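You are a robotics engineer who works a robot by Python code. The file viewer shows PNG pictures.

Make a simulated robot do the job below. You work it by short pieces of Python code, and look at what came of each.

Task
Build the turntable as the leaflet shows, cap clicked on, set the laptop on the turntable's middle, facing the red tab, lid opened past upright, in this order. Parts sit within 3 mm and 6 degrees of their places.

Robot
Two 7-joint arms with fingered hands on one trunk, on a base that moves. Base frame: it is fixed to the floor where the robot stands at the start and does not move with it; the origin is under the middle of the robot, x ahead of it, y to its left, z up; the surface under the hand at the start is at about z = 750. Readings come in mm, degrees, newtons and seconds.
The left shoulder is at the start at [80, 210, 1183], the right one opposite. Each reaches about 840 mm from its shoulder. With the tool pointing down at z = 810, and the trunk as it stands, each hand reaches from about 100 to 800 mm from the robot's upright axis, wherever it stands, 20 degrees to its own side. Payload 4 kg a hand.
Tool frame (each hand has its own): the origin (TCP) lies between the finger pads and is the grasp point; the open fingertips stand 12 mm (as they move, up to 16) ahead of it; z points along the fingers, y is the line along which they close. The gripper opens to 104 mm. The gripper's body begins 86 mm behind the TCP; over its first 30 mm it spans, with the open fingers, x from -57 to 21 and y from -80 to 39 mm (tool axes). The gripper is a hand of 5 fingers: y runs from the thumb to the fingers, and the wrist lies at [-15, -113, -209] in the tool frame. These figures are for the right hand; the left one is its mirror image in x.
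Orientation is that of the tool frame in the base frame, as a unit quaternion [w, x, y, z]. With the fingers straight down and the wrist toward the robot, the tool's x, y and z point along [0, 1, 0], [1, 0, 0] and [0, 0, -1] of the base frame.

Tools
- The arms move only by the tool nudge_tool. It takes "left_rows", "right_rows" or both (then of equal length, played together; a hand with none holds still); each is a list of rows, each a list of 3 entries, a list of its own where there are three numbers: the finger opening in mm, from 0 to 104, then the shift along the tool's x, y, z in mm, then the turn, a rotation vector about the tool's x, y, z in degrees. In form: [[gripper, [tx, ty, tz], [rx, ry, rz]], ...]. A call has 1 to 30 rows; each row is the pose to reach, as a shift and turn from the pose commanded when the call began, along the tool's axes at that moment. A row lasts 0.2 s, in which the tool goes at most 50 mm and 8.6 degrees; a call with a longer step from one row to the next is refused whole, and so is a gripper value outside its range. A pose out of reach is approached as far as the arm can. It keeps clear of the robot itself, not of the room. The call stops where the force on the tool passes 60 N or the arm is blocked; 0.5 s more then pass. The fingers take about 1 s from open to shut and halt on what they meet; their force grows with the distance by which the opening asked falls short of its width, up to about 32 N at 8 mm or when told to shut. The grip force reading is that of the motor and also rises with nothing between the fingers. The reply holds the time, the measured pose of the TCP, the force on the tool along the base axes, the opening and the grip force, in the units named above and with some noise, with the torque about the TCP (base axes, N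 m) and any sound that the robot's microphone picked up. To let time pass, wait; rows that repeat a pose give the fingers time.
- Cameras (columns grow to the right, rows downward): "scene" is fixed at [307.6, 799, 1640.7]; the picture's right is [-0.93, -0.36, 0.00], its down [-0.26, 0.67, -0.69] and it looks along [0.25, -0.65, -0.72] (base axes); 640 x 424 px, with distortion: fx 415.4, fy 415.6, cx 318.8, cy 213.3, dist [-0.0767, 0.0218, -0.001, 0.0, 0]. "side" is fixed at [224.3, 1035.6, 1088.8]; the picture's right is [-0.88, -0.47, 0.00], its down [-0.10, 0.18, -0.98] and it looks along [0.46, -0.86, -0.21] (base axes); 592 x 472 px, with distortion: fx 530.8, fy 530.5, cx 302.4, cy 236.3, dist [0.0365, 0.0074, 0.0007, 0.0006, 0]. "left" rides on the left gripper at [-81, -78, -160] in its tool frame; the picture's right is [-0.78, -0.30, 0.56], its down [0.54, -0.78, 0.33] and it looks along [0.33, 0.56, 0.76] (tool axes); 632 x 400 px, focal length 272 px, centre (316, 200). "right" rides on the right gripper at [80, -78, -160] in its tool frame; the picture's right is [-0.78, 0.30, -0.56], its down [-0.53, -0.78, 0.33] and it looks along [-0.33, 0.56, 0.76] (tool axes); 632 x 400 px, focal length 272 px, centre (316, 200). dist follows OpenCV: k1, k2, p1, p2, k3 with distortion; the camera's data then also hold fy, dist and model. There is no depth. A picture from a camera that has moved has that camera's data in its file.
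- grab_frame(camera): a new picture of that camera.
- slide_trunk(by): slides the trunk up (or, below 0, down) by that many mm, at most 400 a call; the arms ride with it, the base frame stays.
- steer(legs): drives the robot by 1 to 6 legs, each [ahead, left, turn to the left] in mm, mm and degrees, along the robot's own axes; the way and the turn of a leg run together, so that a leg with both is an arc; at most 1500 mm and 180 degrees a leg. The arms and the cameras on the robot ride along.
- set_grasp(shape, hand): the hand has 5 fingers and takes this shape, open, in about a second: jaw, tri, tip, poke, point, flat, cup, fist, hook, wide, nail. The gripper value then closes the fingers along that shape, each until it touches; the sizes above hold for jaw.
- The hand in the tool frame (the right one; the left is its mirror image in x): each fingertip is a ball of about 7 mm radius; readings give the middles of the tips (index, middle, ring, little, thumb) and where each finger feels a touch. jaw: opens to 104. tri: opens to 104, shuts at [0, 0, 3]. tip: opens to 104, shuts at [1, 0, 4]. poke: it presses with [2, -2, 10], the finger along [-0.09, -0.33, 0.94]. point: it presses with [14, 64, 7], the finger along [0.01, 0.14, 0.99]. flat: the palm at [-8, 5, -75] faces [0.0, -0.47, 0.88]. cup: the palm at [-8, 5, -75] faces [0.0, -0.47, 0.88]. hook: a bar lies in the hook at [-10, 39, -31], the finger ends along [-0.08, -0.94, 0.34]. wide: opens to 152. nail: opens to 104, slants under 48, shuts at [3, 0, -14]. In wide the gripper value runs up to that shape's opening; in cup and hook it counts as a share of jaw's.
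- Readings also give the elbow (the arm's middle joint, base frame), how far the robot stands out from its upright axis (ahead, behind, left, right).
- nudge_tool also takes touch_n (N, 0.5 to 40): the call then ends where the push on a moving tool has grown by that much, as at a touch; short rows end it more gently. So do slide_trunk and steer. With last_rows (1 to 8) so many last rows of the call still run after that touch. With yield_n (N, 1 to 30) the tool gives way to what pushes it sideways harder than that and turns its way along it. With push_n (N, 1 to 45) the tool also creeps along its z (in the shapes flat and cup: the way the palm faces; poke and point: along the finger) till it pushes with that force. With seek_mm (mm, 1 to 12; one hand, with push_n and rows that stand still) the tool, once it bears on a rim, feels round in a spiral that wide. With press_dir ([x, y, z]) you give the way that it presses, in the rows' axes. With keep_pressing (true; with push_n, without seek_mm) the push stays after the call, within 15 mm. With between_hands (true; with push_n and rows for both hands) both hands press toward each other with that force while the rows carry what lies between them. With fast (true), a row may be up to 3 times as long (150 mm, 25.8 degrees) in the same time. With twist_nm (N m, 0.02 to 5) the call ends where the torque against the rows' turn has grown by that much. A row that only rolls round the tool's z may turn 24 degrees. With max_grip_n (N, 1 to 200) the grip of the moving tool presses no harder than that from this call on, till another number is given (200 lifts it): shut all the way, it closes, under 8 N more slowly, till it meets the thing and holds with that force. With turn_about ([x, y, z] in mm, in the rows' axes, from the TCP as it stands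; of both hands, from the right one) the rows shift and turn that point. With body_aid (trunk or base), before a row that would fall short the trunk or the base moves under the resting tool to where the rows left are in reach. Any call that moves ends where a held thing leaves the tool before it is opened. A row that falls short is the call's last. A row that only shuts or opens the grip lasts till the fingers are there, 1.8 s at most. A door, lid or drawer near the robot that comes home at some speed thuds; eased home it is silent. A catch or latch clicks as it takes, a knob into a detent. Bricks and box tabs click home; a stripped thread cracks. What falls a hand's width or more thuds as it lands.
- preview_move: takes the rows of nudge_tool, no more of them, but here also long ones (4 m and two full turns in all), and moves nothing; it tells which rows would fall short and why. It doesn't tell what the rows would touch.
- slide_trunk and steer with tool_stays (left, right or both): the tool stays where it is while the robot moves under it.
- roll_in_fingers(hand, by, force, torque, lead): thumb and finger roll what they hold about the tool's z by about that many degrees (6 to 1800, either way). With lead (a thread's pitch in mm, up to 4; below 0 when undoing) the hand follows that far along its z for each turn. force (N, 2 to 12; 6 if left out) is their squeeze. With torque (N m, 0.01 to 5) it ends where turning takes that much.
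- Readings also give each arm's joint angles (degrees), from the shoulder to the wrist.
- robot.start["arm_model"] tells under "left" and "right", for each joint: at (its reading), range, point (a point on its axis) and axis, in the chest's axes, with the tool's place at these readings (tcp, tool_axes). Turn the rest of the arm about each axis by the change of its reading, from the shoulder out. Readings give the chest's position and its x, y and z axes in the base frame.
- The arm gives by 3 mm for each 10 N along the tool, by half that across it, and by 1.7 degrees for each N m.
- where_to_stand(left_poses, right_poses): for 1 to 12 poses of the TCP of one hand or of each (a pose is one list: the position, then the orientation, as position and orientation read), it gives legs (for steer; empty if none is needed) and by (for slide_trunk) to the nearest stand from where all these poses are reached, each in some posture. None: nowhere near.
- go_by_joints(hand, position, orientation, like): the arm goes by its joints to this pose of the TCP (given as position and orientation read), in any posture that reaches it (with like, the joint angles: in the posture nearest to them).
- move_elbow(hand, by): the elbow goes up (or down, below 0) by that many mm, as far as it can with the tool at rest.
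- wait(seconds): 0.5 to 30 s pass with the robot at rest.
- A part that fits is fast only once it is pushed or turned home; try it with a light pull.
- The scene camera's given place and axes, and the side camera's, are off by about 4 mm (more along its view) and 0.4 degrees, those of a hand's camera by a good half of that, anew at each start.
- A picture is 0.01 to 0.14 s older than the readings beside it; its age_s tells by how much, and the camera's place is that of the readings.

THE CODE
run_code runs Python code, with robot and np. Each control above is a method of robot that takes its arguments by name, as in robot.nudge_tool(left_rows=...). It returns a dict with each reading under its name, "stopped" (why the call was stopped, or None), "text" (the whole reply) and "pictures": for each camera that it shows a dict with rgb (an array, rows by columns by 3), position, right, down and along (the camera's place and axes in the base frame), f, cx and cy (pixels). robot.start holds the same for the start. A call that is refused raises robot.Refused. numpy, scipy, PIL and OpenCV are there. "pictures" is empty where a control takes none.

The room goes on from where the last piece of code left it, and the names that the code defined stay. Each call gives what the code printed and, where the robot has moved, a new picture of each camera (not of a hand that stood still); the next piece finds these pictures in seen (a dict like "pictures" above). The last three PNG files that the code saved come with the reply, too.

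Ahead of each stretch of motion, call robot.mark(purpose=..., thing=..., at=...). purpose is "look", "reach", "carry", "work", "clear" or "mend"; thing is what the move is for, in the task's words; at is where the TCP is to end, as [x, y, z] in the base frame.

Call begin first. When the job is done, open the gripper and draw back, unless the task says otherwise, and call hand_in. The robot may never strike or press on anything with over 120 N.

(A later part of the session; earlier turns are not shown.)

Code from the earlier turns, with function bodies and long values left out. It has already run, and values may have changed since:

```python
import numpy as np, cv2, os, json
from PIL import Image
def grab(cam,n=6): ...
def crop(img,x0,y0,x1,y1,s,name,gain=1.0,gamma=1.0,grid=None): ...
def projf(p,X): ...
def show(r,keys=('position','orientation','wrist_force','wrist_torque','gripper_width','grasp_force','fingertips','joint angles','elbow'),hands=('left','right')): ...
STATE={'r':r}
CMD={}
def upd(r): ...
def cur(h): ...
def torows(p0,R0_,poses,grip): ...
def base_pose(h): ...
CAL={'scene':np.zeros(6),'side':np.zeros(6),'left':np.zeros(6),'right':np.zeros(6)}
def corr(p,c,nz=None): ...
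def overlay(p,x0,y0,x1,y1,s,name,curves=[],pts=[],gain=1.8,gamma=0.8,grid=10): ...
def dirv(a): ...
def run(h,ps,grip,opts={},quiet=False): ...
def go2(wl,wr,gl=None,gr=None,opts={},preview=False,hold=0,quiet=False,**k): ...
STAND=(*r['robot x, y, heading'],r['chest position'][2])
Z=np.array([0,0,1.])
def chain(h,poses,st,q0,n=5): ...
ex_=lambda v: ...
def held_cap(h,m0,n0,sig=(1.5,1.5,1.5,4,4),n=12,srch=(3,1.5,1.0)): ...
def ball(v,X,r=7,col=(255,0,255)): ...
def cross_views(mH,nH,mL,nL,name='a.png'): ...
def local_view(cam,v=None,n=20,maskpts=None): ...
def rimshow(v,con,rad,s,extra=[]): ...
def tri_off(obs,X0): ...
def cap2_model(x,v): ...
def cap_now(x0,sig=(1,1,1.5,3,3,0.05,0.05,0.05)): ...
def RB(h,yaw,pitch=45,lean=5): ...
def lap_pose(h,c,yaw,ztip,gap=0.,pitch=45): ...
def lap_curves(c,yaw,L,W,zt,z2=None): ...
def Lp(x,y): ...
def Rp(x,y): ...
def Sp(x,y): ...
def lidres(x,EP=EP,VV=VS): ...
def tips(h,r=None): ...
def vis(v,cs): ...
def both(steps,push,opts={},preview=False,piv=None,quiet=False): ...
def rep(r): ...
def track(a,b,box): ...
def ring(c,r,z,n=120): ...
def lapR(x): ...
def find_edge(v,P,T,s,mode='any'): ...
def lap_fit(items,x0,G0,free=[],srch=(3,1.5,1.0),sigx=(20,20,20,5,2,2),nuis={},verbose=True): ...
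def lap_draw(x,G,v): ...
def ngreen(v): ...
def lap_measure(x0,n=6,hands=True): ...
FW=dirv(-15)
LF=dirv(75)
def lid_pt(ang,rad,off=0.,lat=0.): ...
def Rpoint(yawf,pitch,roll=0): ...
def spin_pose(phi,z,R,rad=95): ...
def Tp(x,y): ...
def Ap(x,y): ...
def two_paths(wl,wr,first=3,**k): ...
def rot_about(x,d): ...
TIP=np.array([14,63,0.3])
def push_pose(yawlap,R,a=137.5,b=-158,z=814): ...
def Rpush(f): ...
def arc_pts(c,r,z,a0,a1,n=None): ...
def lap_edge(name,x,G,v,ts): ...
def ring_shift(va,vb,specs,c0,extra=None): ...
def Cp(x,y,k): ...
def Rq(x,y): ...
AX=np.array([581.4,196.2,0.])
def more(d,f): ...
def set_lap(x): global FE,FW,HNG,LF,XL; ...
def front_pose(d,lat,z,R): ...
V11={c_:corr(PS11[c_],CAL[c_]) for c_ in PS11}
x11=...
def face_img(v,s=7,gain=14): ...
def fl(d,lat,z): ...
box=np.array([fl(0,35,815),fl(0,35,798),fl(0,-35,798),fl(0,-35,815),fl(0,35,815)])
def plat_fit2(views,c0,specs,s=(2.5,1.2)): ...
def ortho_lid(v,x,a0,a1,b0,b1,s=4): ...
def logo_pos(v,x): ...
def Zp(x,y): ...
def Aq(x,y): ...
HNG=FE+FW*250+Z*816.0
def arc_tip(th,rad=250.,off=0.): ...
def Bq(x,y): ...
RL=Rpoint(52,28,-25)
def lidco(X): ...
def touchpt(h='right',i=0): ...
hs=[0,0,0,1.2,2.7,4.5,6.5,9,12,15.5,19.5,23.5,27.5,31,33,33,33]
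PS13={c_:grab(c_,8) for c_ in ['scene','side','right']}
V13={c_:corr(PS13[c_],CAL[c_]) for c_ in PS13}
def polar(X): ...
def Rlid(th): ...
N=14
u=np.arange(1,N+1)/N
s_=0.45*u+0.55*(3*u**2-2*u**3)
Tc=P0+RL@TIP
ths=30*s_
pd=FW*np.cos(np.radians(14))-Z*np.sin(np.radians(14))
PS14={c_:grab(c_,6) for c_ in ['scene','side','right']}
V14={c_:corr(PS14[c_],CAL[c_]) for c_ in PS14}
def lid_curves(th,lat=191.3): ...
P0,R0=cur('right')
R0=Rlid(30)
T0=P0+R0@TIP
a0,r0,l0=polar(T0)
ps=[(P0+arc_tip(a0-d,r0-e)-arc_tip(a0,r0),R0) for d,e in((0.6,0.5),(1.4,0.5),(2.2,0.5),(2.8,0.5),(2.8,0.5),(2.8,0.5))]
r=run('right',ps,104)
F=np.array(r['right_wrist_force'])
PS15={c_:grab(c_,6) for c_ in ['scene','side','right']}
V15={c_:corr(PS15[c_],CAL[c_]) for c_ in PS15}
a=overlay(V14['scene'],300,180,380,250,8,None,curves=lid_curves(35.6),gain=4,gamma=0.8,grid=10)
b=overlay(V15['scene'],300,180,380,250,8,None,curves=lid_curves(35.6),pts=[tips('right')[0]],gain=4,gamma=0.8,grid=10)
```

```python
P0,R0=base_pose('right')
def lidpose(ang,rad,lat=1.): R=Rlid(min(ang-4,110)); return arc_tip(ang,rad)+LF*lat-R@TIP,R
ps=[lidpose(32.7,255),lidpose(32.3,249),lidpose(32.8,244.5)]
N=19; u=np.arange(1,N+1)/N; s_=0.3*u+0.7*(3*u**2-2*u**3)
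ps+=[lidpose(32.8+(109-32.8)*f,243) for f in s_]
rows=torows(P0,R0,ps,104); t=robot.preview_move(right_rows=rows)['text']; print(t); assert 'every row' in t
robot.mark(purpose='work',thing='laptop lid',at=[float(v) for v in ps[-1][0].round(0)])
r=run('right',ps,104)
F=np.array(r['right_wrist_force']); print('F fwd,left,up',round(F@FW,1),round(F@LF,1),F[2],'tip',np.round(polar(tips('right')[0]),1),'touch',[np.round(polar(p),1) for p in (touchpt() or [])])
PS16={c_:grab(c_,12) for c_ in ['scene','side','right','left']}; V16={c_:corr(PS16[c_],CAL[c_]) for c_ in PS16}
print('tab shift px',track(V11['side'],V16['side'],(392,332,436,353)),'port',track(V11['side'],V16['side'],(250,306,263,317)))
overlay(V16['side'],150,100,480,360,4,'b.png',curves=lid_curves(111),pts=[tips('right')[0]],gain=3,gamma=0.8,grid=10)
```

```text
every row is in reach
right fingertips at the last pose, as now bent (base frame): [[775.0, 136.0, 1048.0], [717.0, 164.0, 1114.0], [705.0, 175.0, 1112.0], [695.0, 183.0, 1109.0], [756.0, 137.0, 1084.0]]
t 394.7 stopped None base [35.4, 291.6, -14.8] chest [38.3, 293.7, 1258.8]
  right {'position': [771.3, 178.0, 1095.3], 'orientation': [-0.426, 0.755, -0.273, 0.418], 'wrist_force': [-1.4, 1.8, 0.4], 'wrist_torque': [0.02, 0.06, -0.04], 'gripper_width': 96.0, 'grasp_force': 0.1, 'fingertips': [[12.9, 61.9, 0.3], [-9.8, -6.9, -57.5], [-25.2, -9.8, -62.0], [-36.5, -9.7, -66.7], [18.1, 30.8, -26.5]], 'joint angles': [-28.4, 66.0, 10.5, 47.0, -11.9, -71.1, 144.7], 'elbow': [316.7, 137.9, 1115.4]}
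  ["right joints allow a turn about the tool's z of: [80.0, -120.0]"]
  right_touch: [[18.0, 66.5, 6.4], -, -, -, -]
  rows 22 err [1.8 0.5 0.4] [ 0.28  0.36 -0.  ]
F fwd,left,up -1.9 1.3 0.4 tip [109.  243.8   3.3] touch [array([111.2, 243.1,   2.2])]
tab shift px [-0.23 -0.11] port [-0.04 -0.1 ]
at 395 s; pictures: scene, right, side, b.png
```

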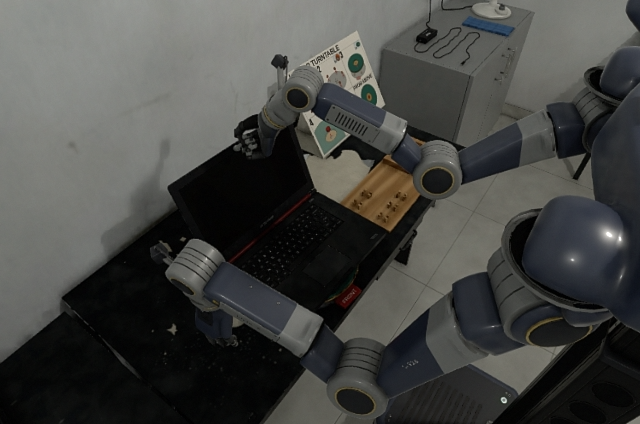

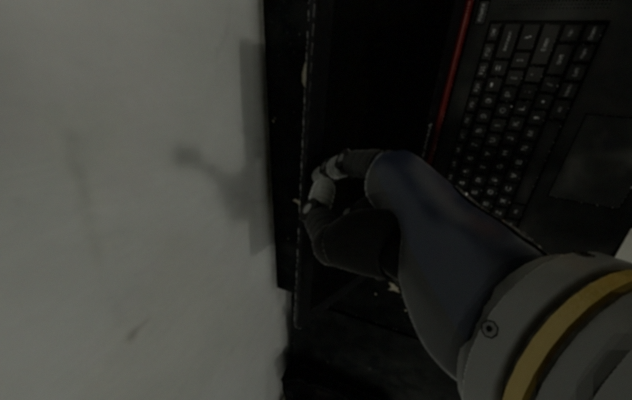

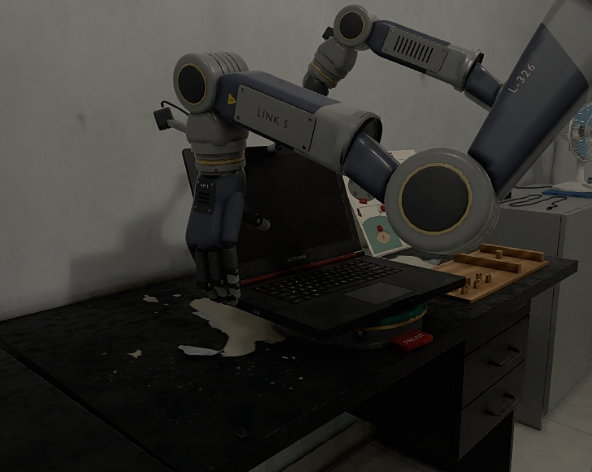

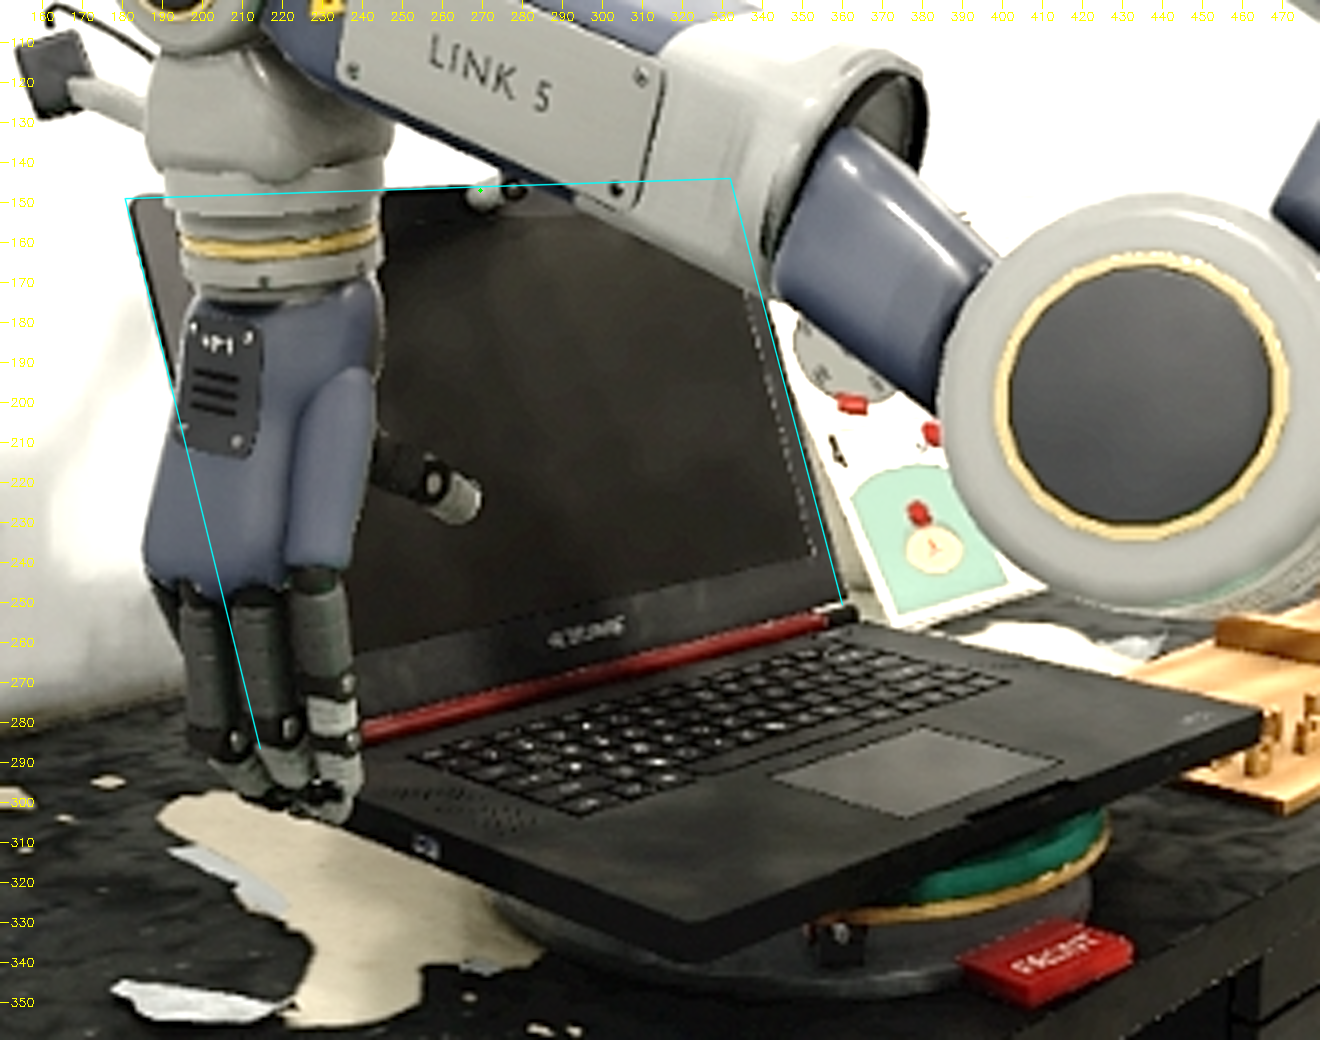

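```python
PR,RR=base_pose('right'); PLf,RLf=cur('left')
wr=[(PR-FW*35+Z*4,RR),(PR-FW*270-LF*260-Z*10,Rpoint(55,30,-35))]
wl=[(PLf+LF*18-FW*10+Z*3,RLf),(PLf+LF*105-FW*150+Z*25,Rpoint(-75,50,28))]
chain('right',[cur('right')]+wr,STAND,np.array(STATE['r']['right_joint angles'])); chain('left',[cur('left')]+wl,STAND,np.array(STATE['r']['left_joint angles']))
go2(wl,wr,preview=True)
robot.mark(purpose='clear',thing='laptop',at=[float(v) for v in wr[-1][0].round(0)])
r=go2(wl,wr,step=42)
r=upd(robot.set_grasp(shape='jaw',hand='right')); show(r,keys=('position','gripper_width','shape','wrist_force'))
```

```text
right [-36.  70.  32.  44. -28. -67. 137.] e 0.0 marg 35.0 elbow [ 310.  178. 1139.] wrist [ 590.  158. 1248.]
   right [-51.  75.  62.  57. -50. -64. 124.] e 0.0 marg 48.0 elbow [ 276.  254. 1171.] wrist [ 553.  169. 1251.]
   right [-57.  91.  90. 126. -57. -88.  31.] e 0.0 marg 21.0 elbow [ 267.  284. 1264.] wrist [ 276.  -17. 1263.]
   left [  42.   46.  -38.   69.   35. -103.   91.] e 0.0 marg 12.0 elbow [ 340.  578. 1037.] wrist [ 617.  522. 1140.]
   left [ 58.  61. -73.  70.  65. -90. 101.] e 0.0 marg 25.0 elbow [ 341.  667. 1109.] wrist [ 613.  542. 1143.]
   left [ 99.  64. -89.  99.  66. -78.  81.] e 0.0 marg 8.0 elbow [ 169.  744. 1124.] wrist [ 455.  659. 1158.]
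12 every row is in reach
left fingertips at the last pose, as now bent (base frame): [[553.0, 630.0, 904.0], [539.0, 636.0, 898.0], [525.0, 645.0, 895.0], [508.0, 661.0, 907.0], [493.0, 553.0, 969.0]]
right fingertips at the last pose, as now bent (base frame): [[447.0, -36.0, 1048.0], [388.0, -9.0, 1114.0], [373.0, -4.0, 1112.0], [361.0, -1.0, 1108.0], [432.0, -31.0, 1086.0]]
t 397.8 stopped None base [35.4, 291.6, -14.8] chest [36.6, 294.6, 1257.9]
  left {'position': [521.2, 595.9, 935.8], 'orientation': [0.083, 0.228, 0.912, -0.33], 'wrist_force': [1.0, -0.4, -0.3], 'wrist_torque': [-0.02, -0.01, -0.02], 'gripper_width': 98.2, 'grasp_force': 0.1, 'fingertips': [[-5.6, 58.2, 3.3], [10.8, 59.8, 4.0], [27.6, 60.0, 0.4], [43.7, 56.5, -18.7], [-0.4, -58.5, 2.5]], 'joint angles': [61.3, 24.3, -17.6, 100.2, 22.0, -110.1, 48.2], 'elbow': [232.6, 556.3, 975.0]}
  right {'position': [436.4, 15.1, 1083.4], 'orientation': [-0.369, 0.859, -0.114, 0.337], 'wrist_force': [0.5, -0.4, -0.1], 'wrist_torque': [0.02, 0.02, 0.0], 'gripper_width': 0.0, 'grasp_force': 0.1, 'fingertips': [[14.2, 61.6, 0.5], [-9.8, -6.9, -57.5], [-25.2, -9.8, -62.0], [-36.5, -9.7, -66.7], [18.1, 30.8, -26.5]], 'joint angles': [-47.6, 52.1, 65.3, 126.1, -29.2, -115.8, 60.4], 'elbow': [247.2, 214.2, 1068.0]}
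  ["left joints allow a turn about the tool's z of: [160.0, -10.0]", "right joints allow a turn about the tool's z of: [150.0, -200.0]"]
   left rows 11 err [-0.6  0.  -2.5] [ 0.2  -0.1  -0.04]
   right rows 11 err [ 3.9  1.8 -1.5] [ 0.07  0.13 -0.04]
t 398.7 stopped None base [35.4, 291.6, -14.8] chest [36.7, 294.9, 1257.9]
  left {'position': [521.6, 596.0, 935.7], 'gripper_width': 98.2, 'shape': 'jaw', 'wrist_force': [-0.5, -0.2, -0.6]}
  right {'position': [437.2, 16.0, 1083.8], 'gripper_width': 93.6, 'shape': 'jaw', 'wrist_force': [-0.7, -0.7, -0.7]}
at 399 s; pictures: scene, right, left, side
```

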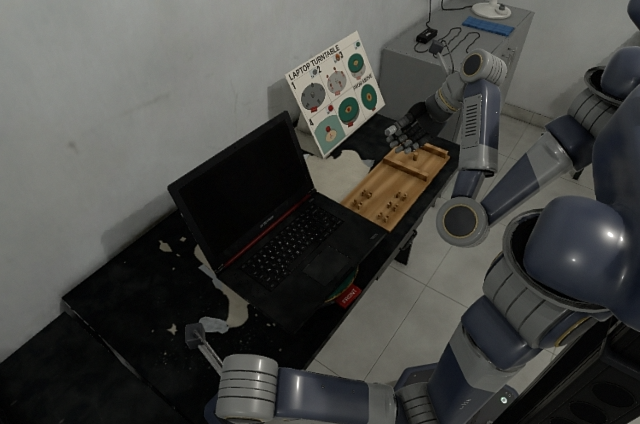

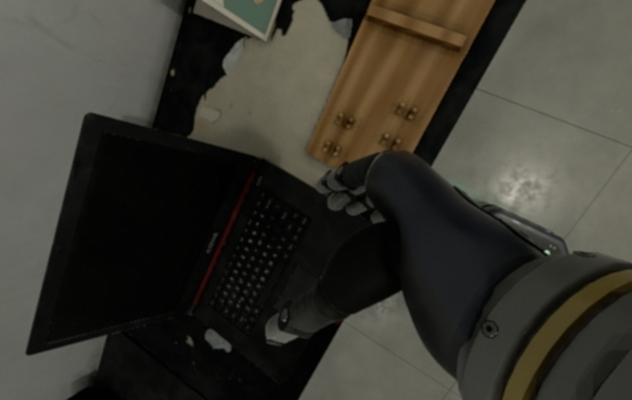

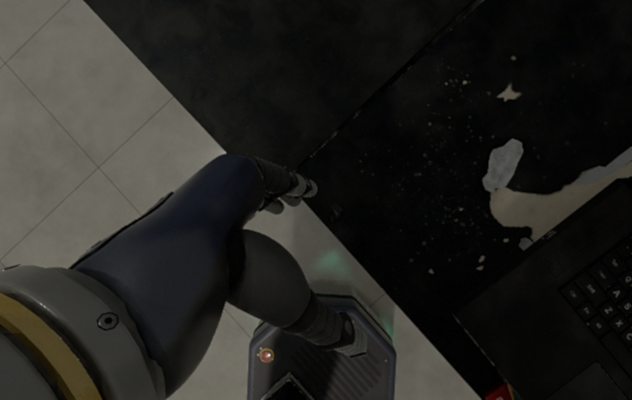

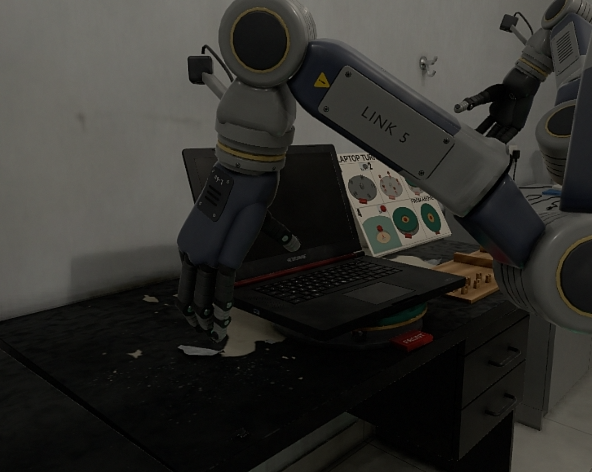

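```python
Fa={c_:corr(grab(c_,12),CAL[c_]) for c_ in['scene','side']}
r=upd(robot.wait(seconds=4)); print([l for l in r['text'].split('\n') if 'sound' in l.lower() or 'heard' in l.lower()])
Fb={c_:corr(grab(c_,20),CAL[c_]) for c_ in['scene','side']}
print('lid corner drift px',track(Fa['scene'],Fb['scene'],(160,175,185,200)),track(Fa['side'],Fb['side'],(176,142,196,165)))
print('since before opening: tab',track(V11['side'],Fb['side'],(392,332,436,353)),track(V11['scene'],Fb['scene'],(338,288,360,308)),'port',track(V11['side'],Fb['side'],(250,306,263,317)))
best=[]
for th in np.arange(104,118,0.25):
    best.append((np.linalg.norm(projf(Fb['scene'],arc_tip(th,250,5.5)+LF*191)[0]-[166,186.3])+np.linalg.norm(projf(Fb['side'],arc_tip(th,250,5.5)+LF*191)[0]-[180.7,148]),th))
print('lid angle',min(best))
c_=plat_fit2([Fb['scene']],AX,[[(140.6,782,135,185,'any'),(138.7,786.7,138,182,'green')]]); print('laptop minus platter (fwd,left)',((FE+FW*128)[:2]-c_)@FW[:2],((FE+FW*128)[:2]-c_)@LF[:2])
deck=np.array([fl(0,191.3,815),fl(0,-191.3,815),fl(-256,-191.3,815),fl(-256,191.3,815),fl(0,191.3,815)])
ax=np.array([np.r_[c_,755.5]+dirv(x11[3])*k for k in(135,175)])
overlay(Fb['scene'],150,95,410,345,5,'a.png',curves=lid_curves(min(best)[1])+[(deck,(255,255,0)),(ax,(0,255,0))],gain=3.5,grid=20)
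overlay(Fb['side'],255,270,475,360,6,'b.png',curves=[(deck,(255,255,0))],gain=5,grid=10)
crop(Fb['scene']['rgb'],280,25,392,162,8,'c.png',gain=1.4)
```

```text
[]
lid corner drift px [0.01 0.03] [ 0.02 -0.03]
since before opening: tab [-0.17 -0.14] [ 0.08 -0.35] port [-0.1  -0.05]
lid angle (np.float64(1.3572986576347756), np.float64(110.75))
platter [582.11 197.33  -0.06] sd [0.31 0.25 0.3 ] [(32, 0.0, 0.09), (29, -0.21, 0.47)]
laptop minus platter (fwd,left) -0.09516495876096118 -0.5223145673510392
at 410 s; pictures: scene, side, a.png, b.png, c.png
```

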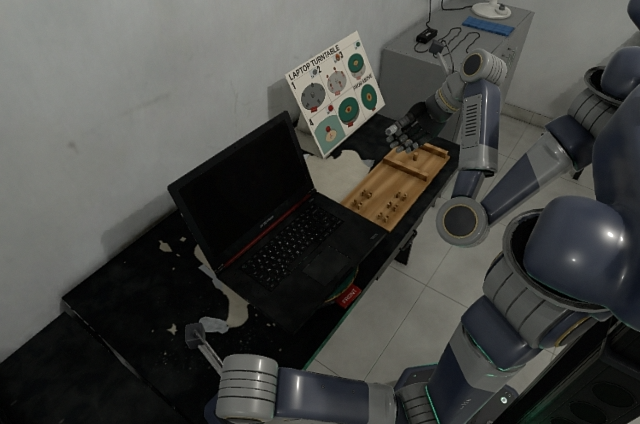

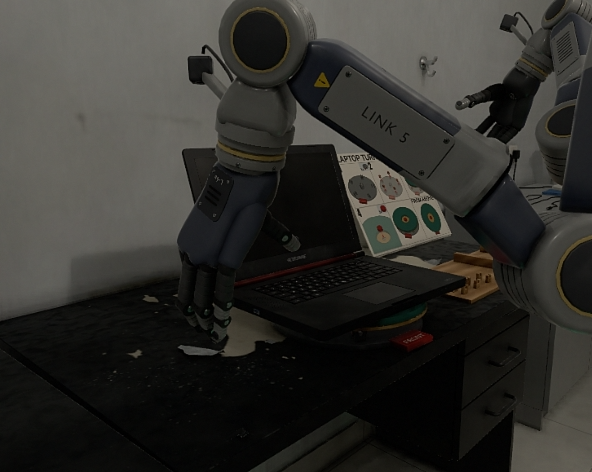

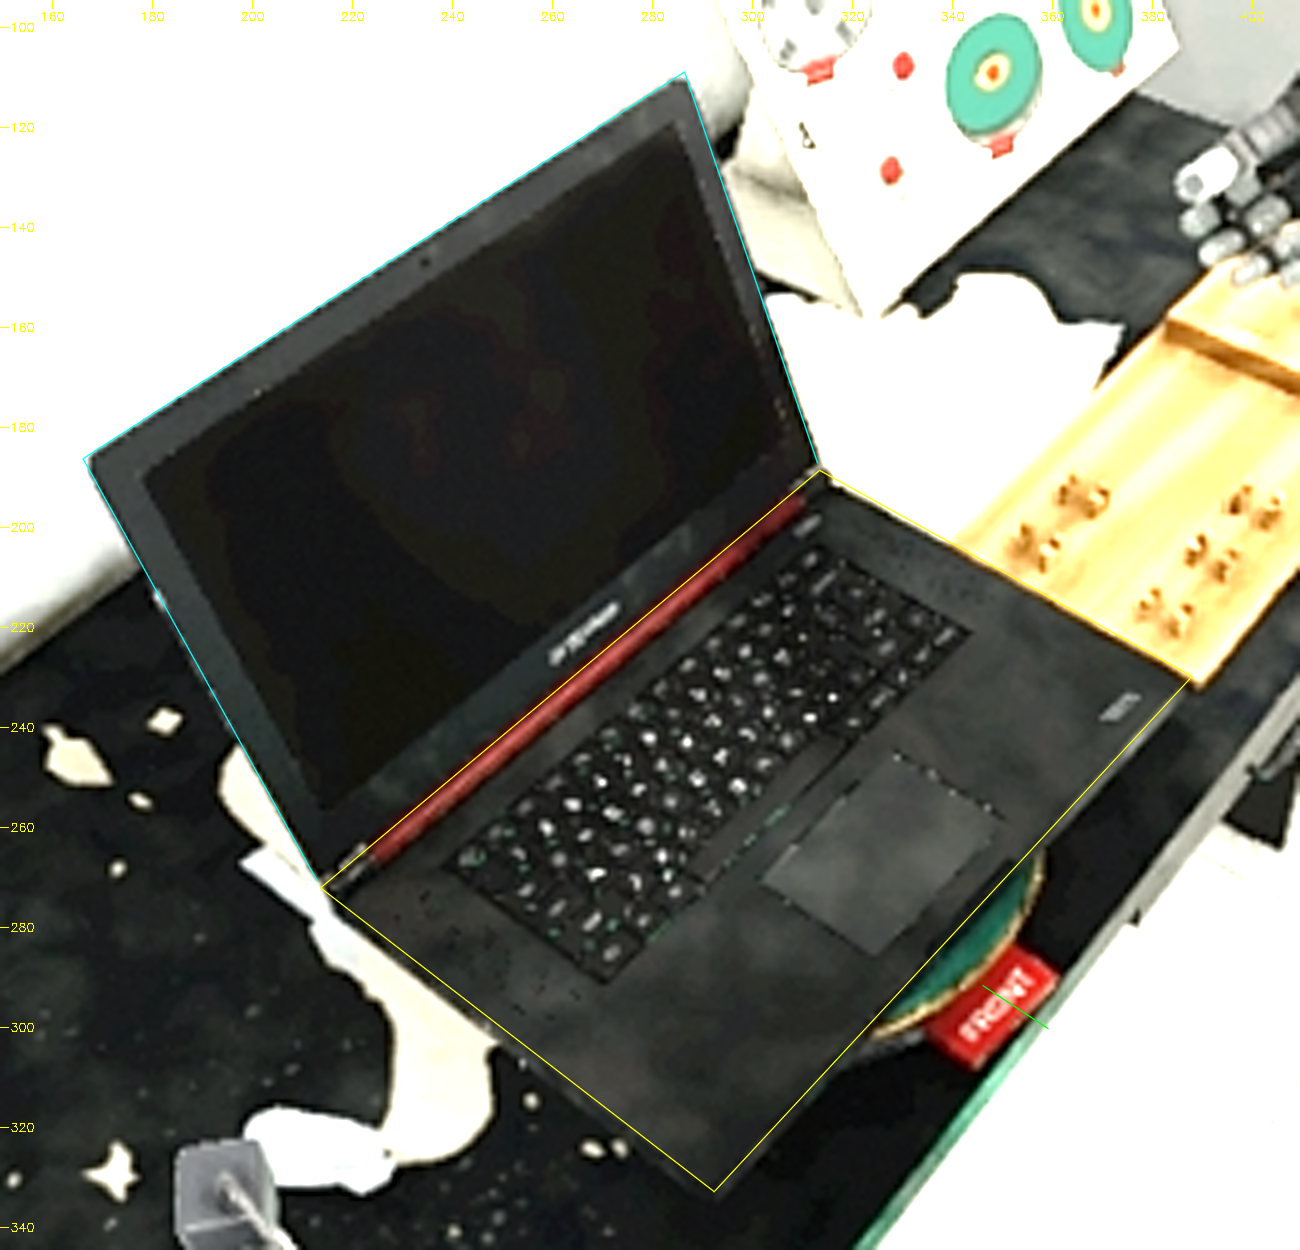

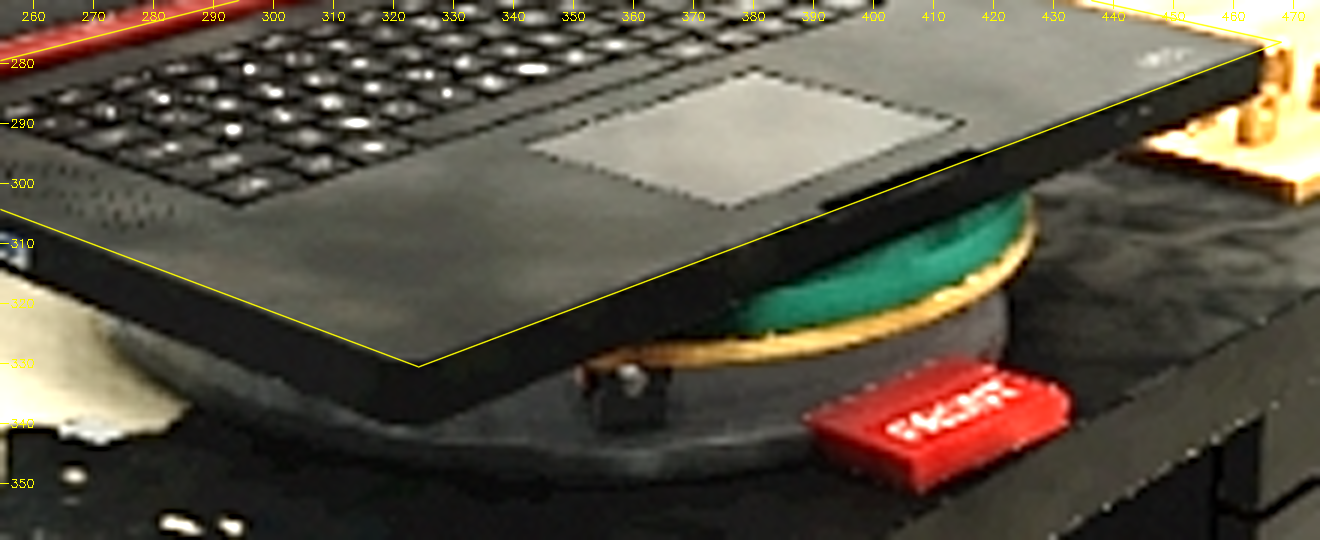

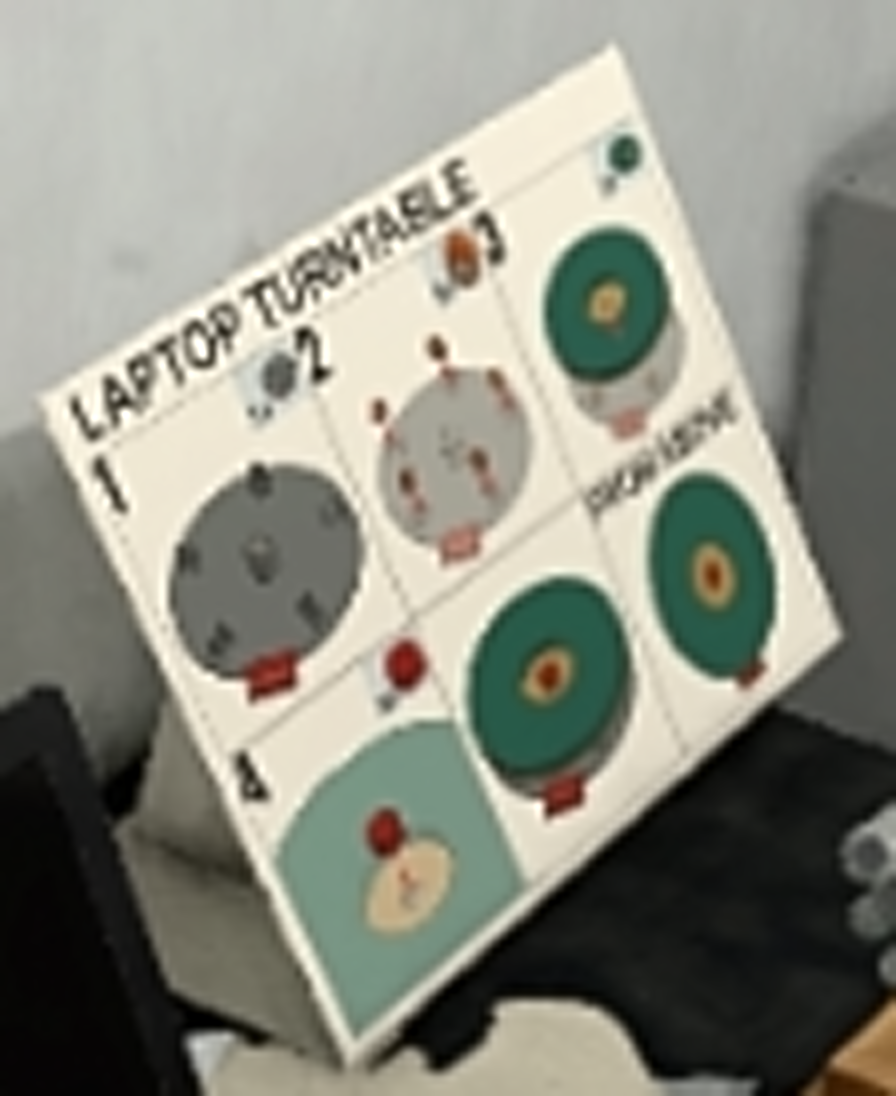

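Request:
hand_in()

```text
Handed in.
```

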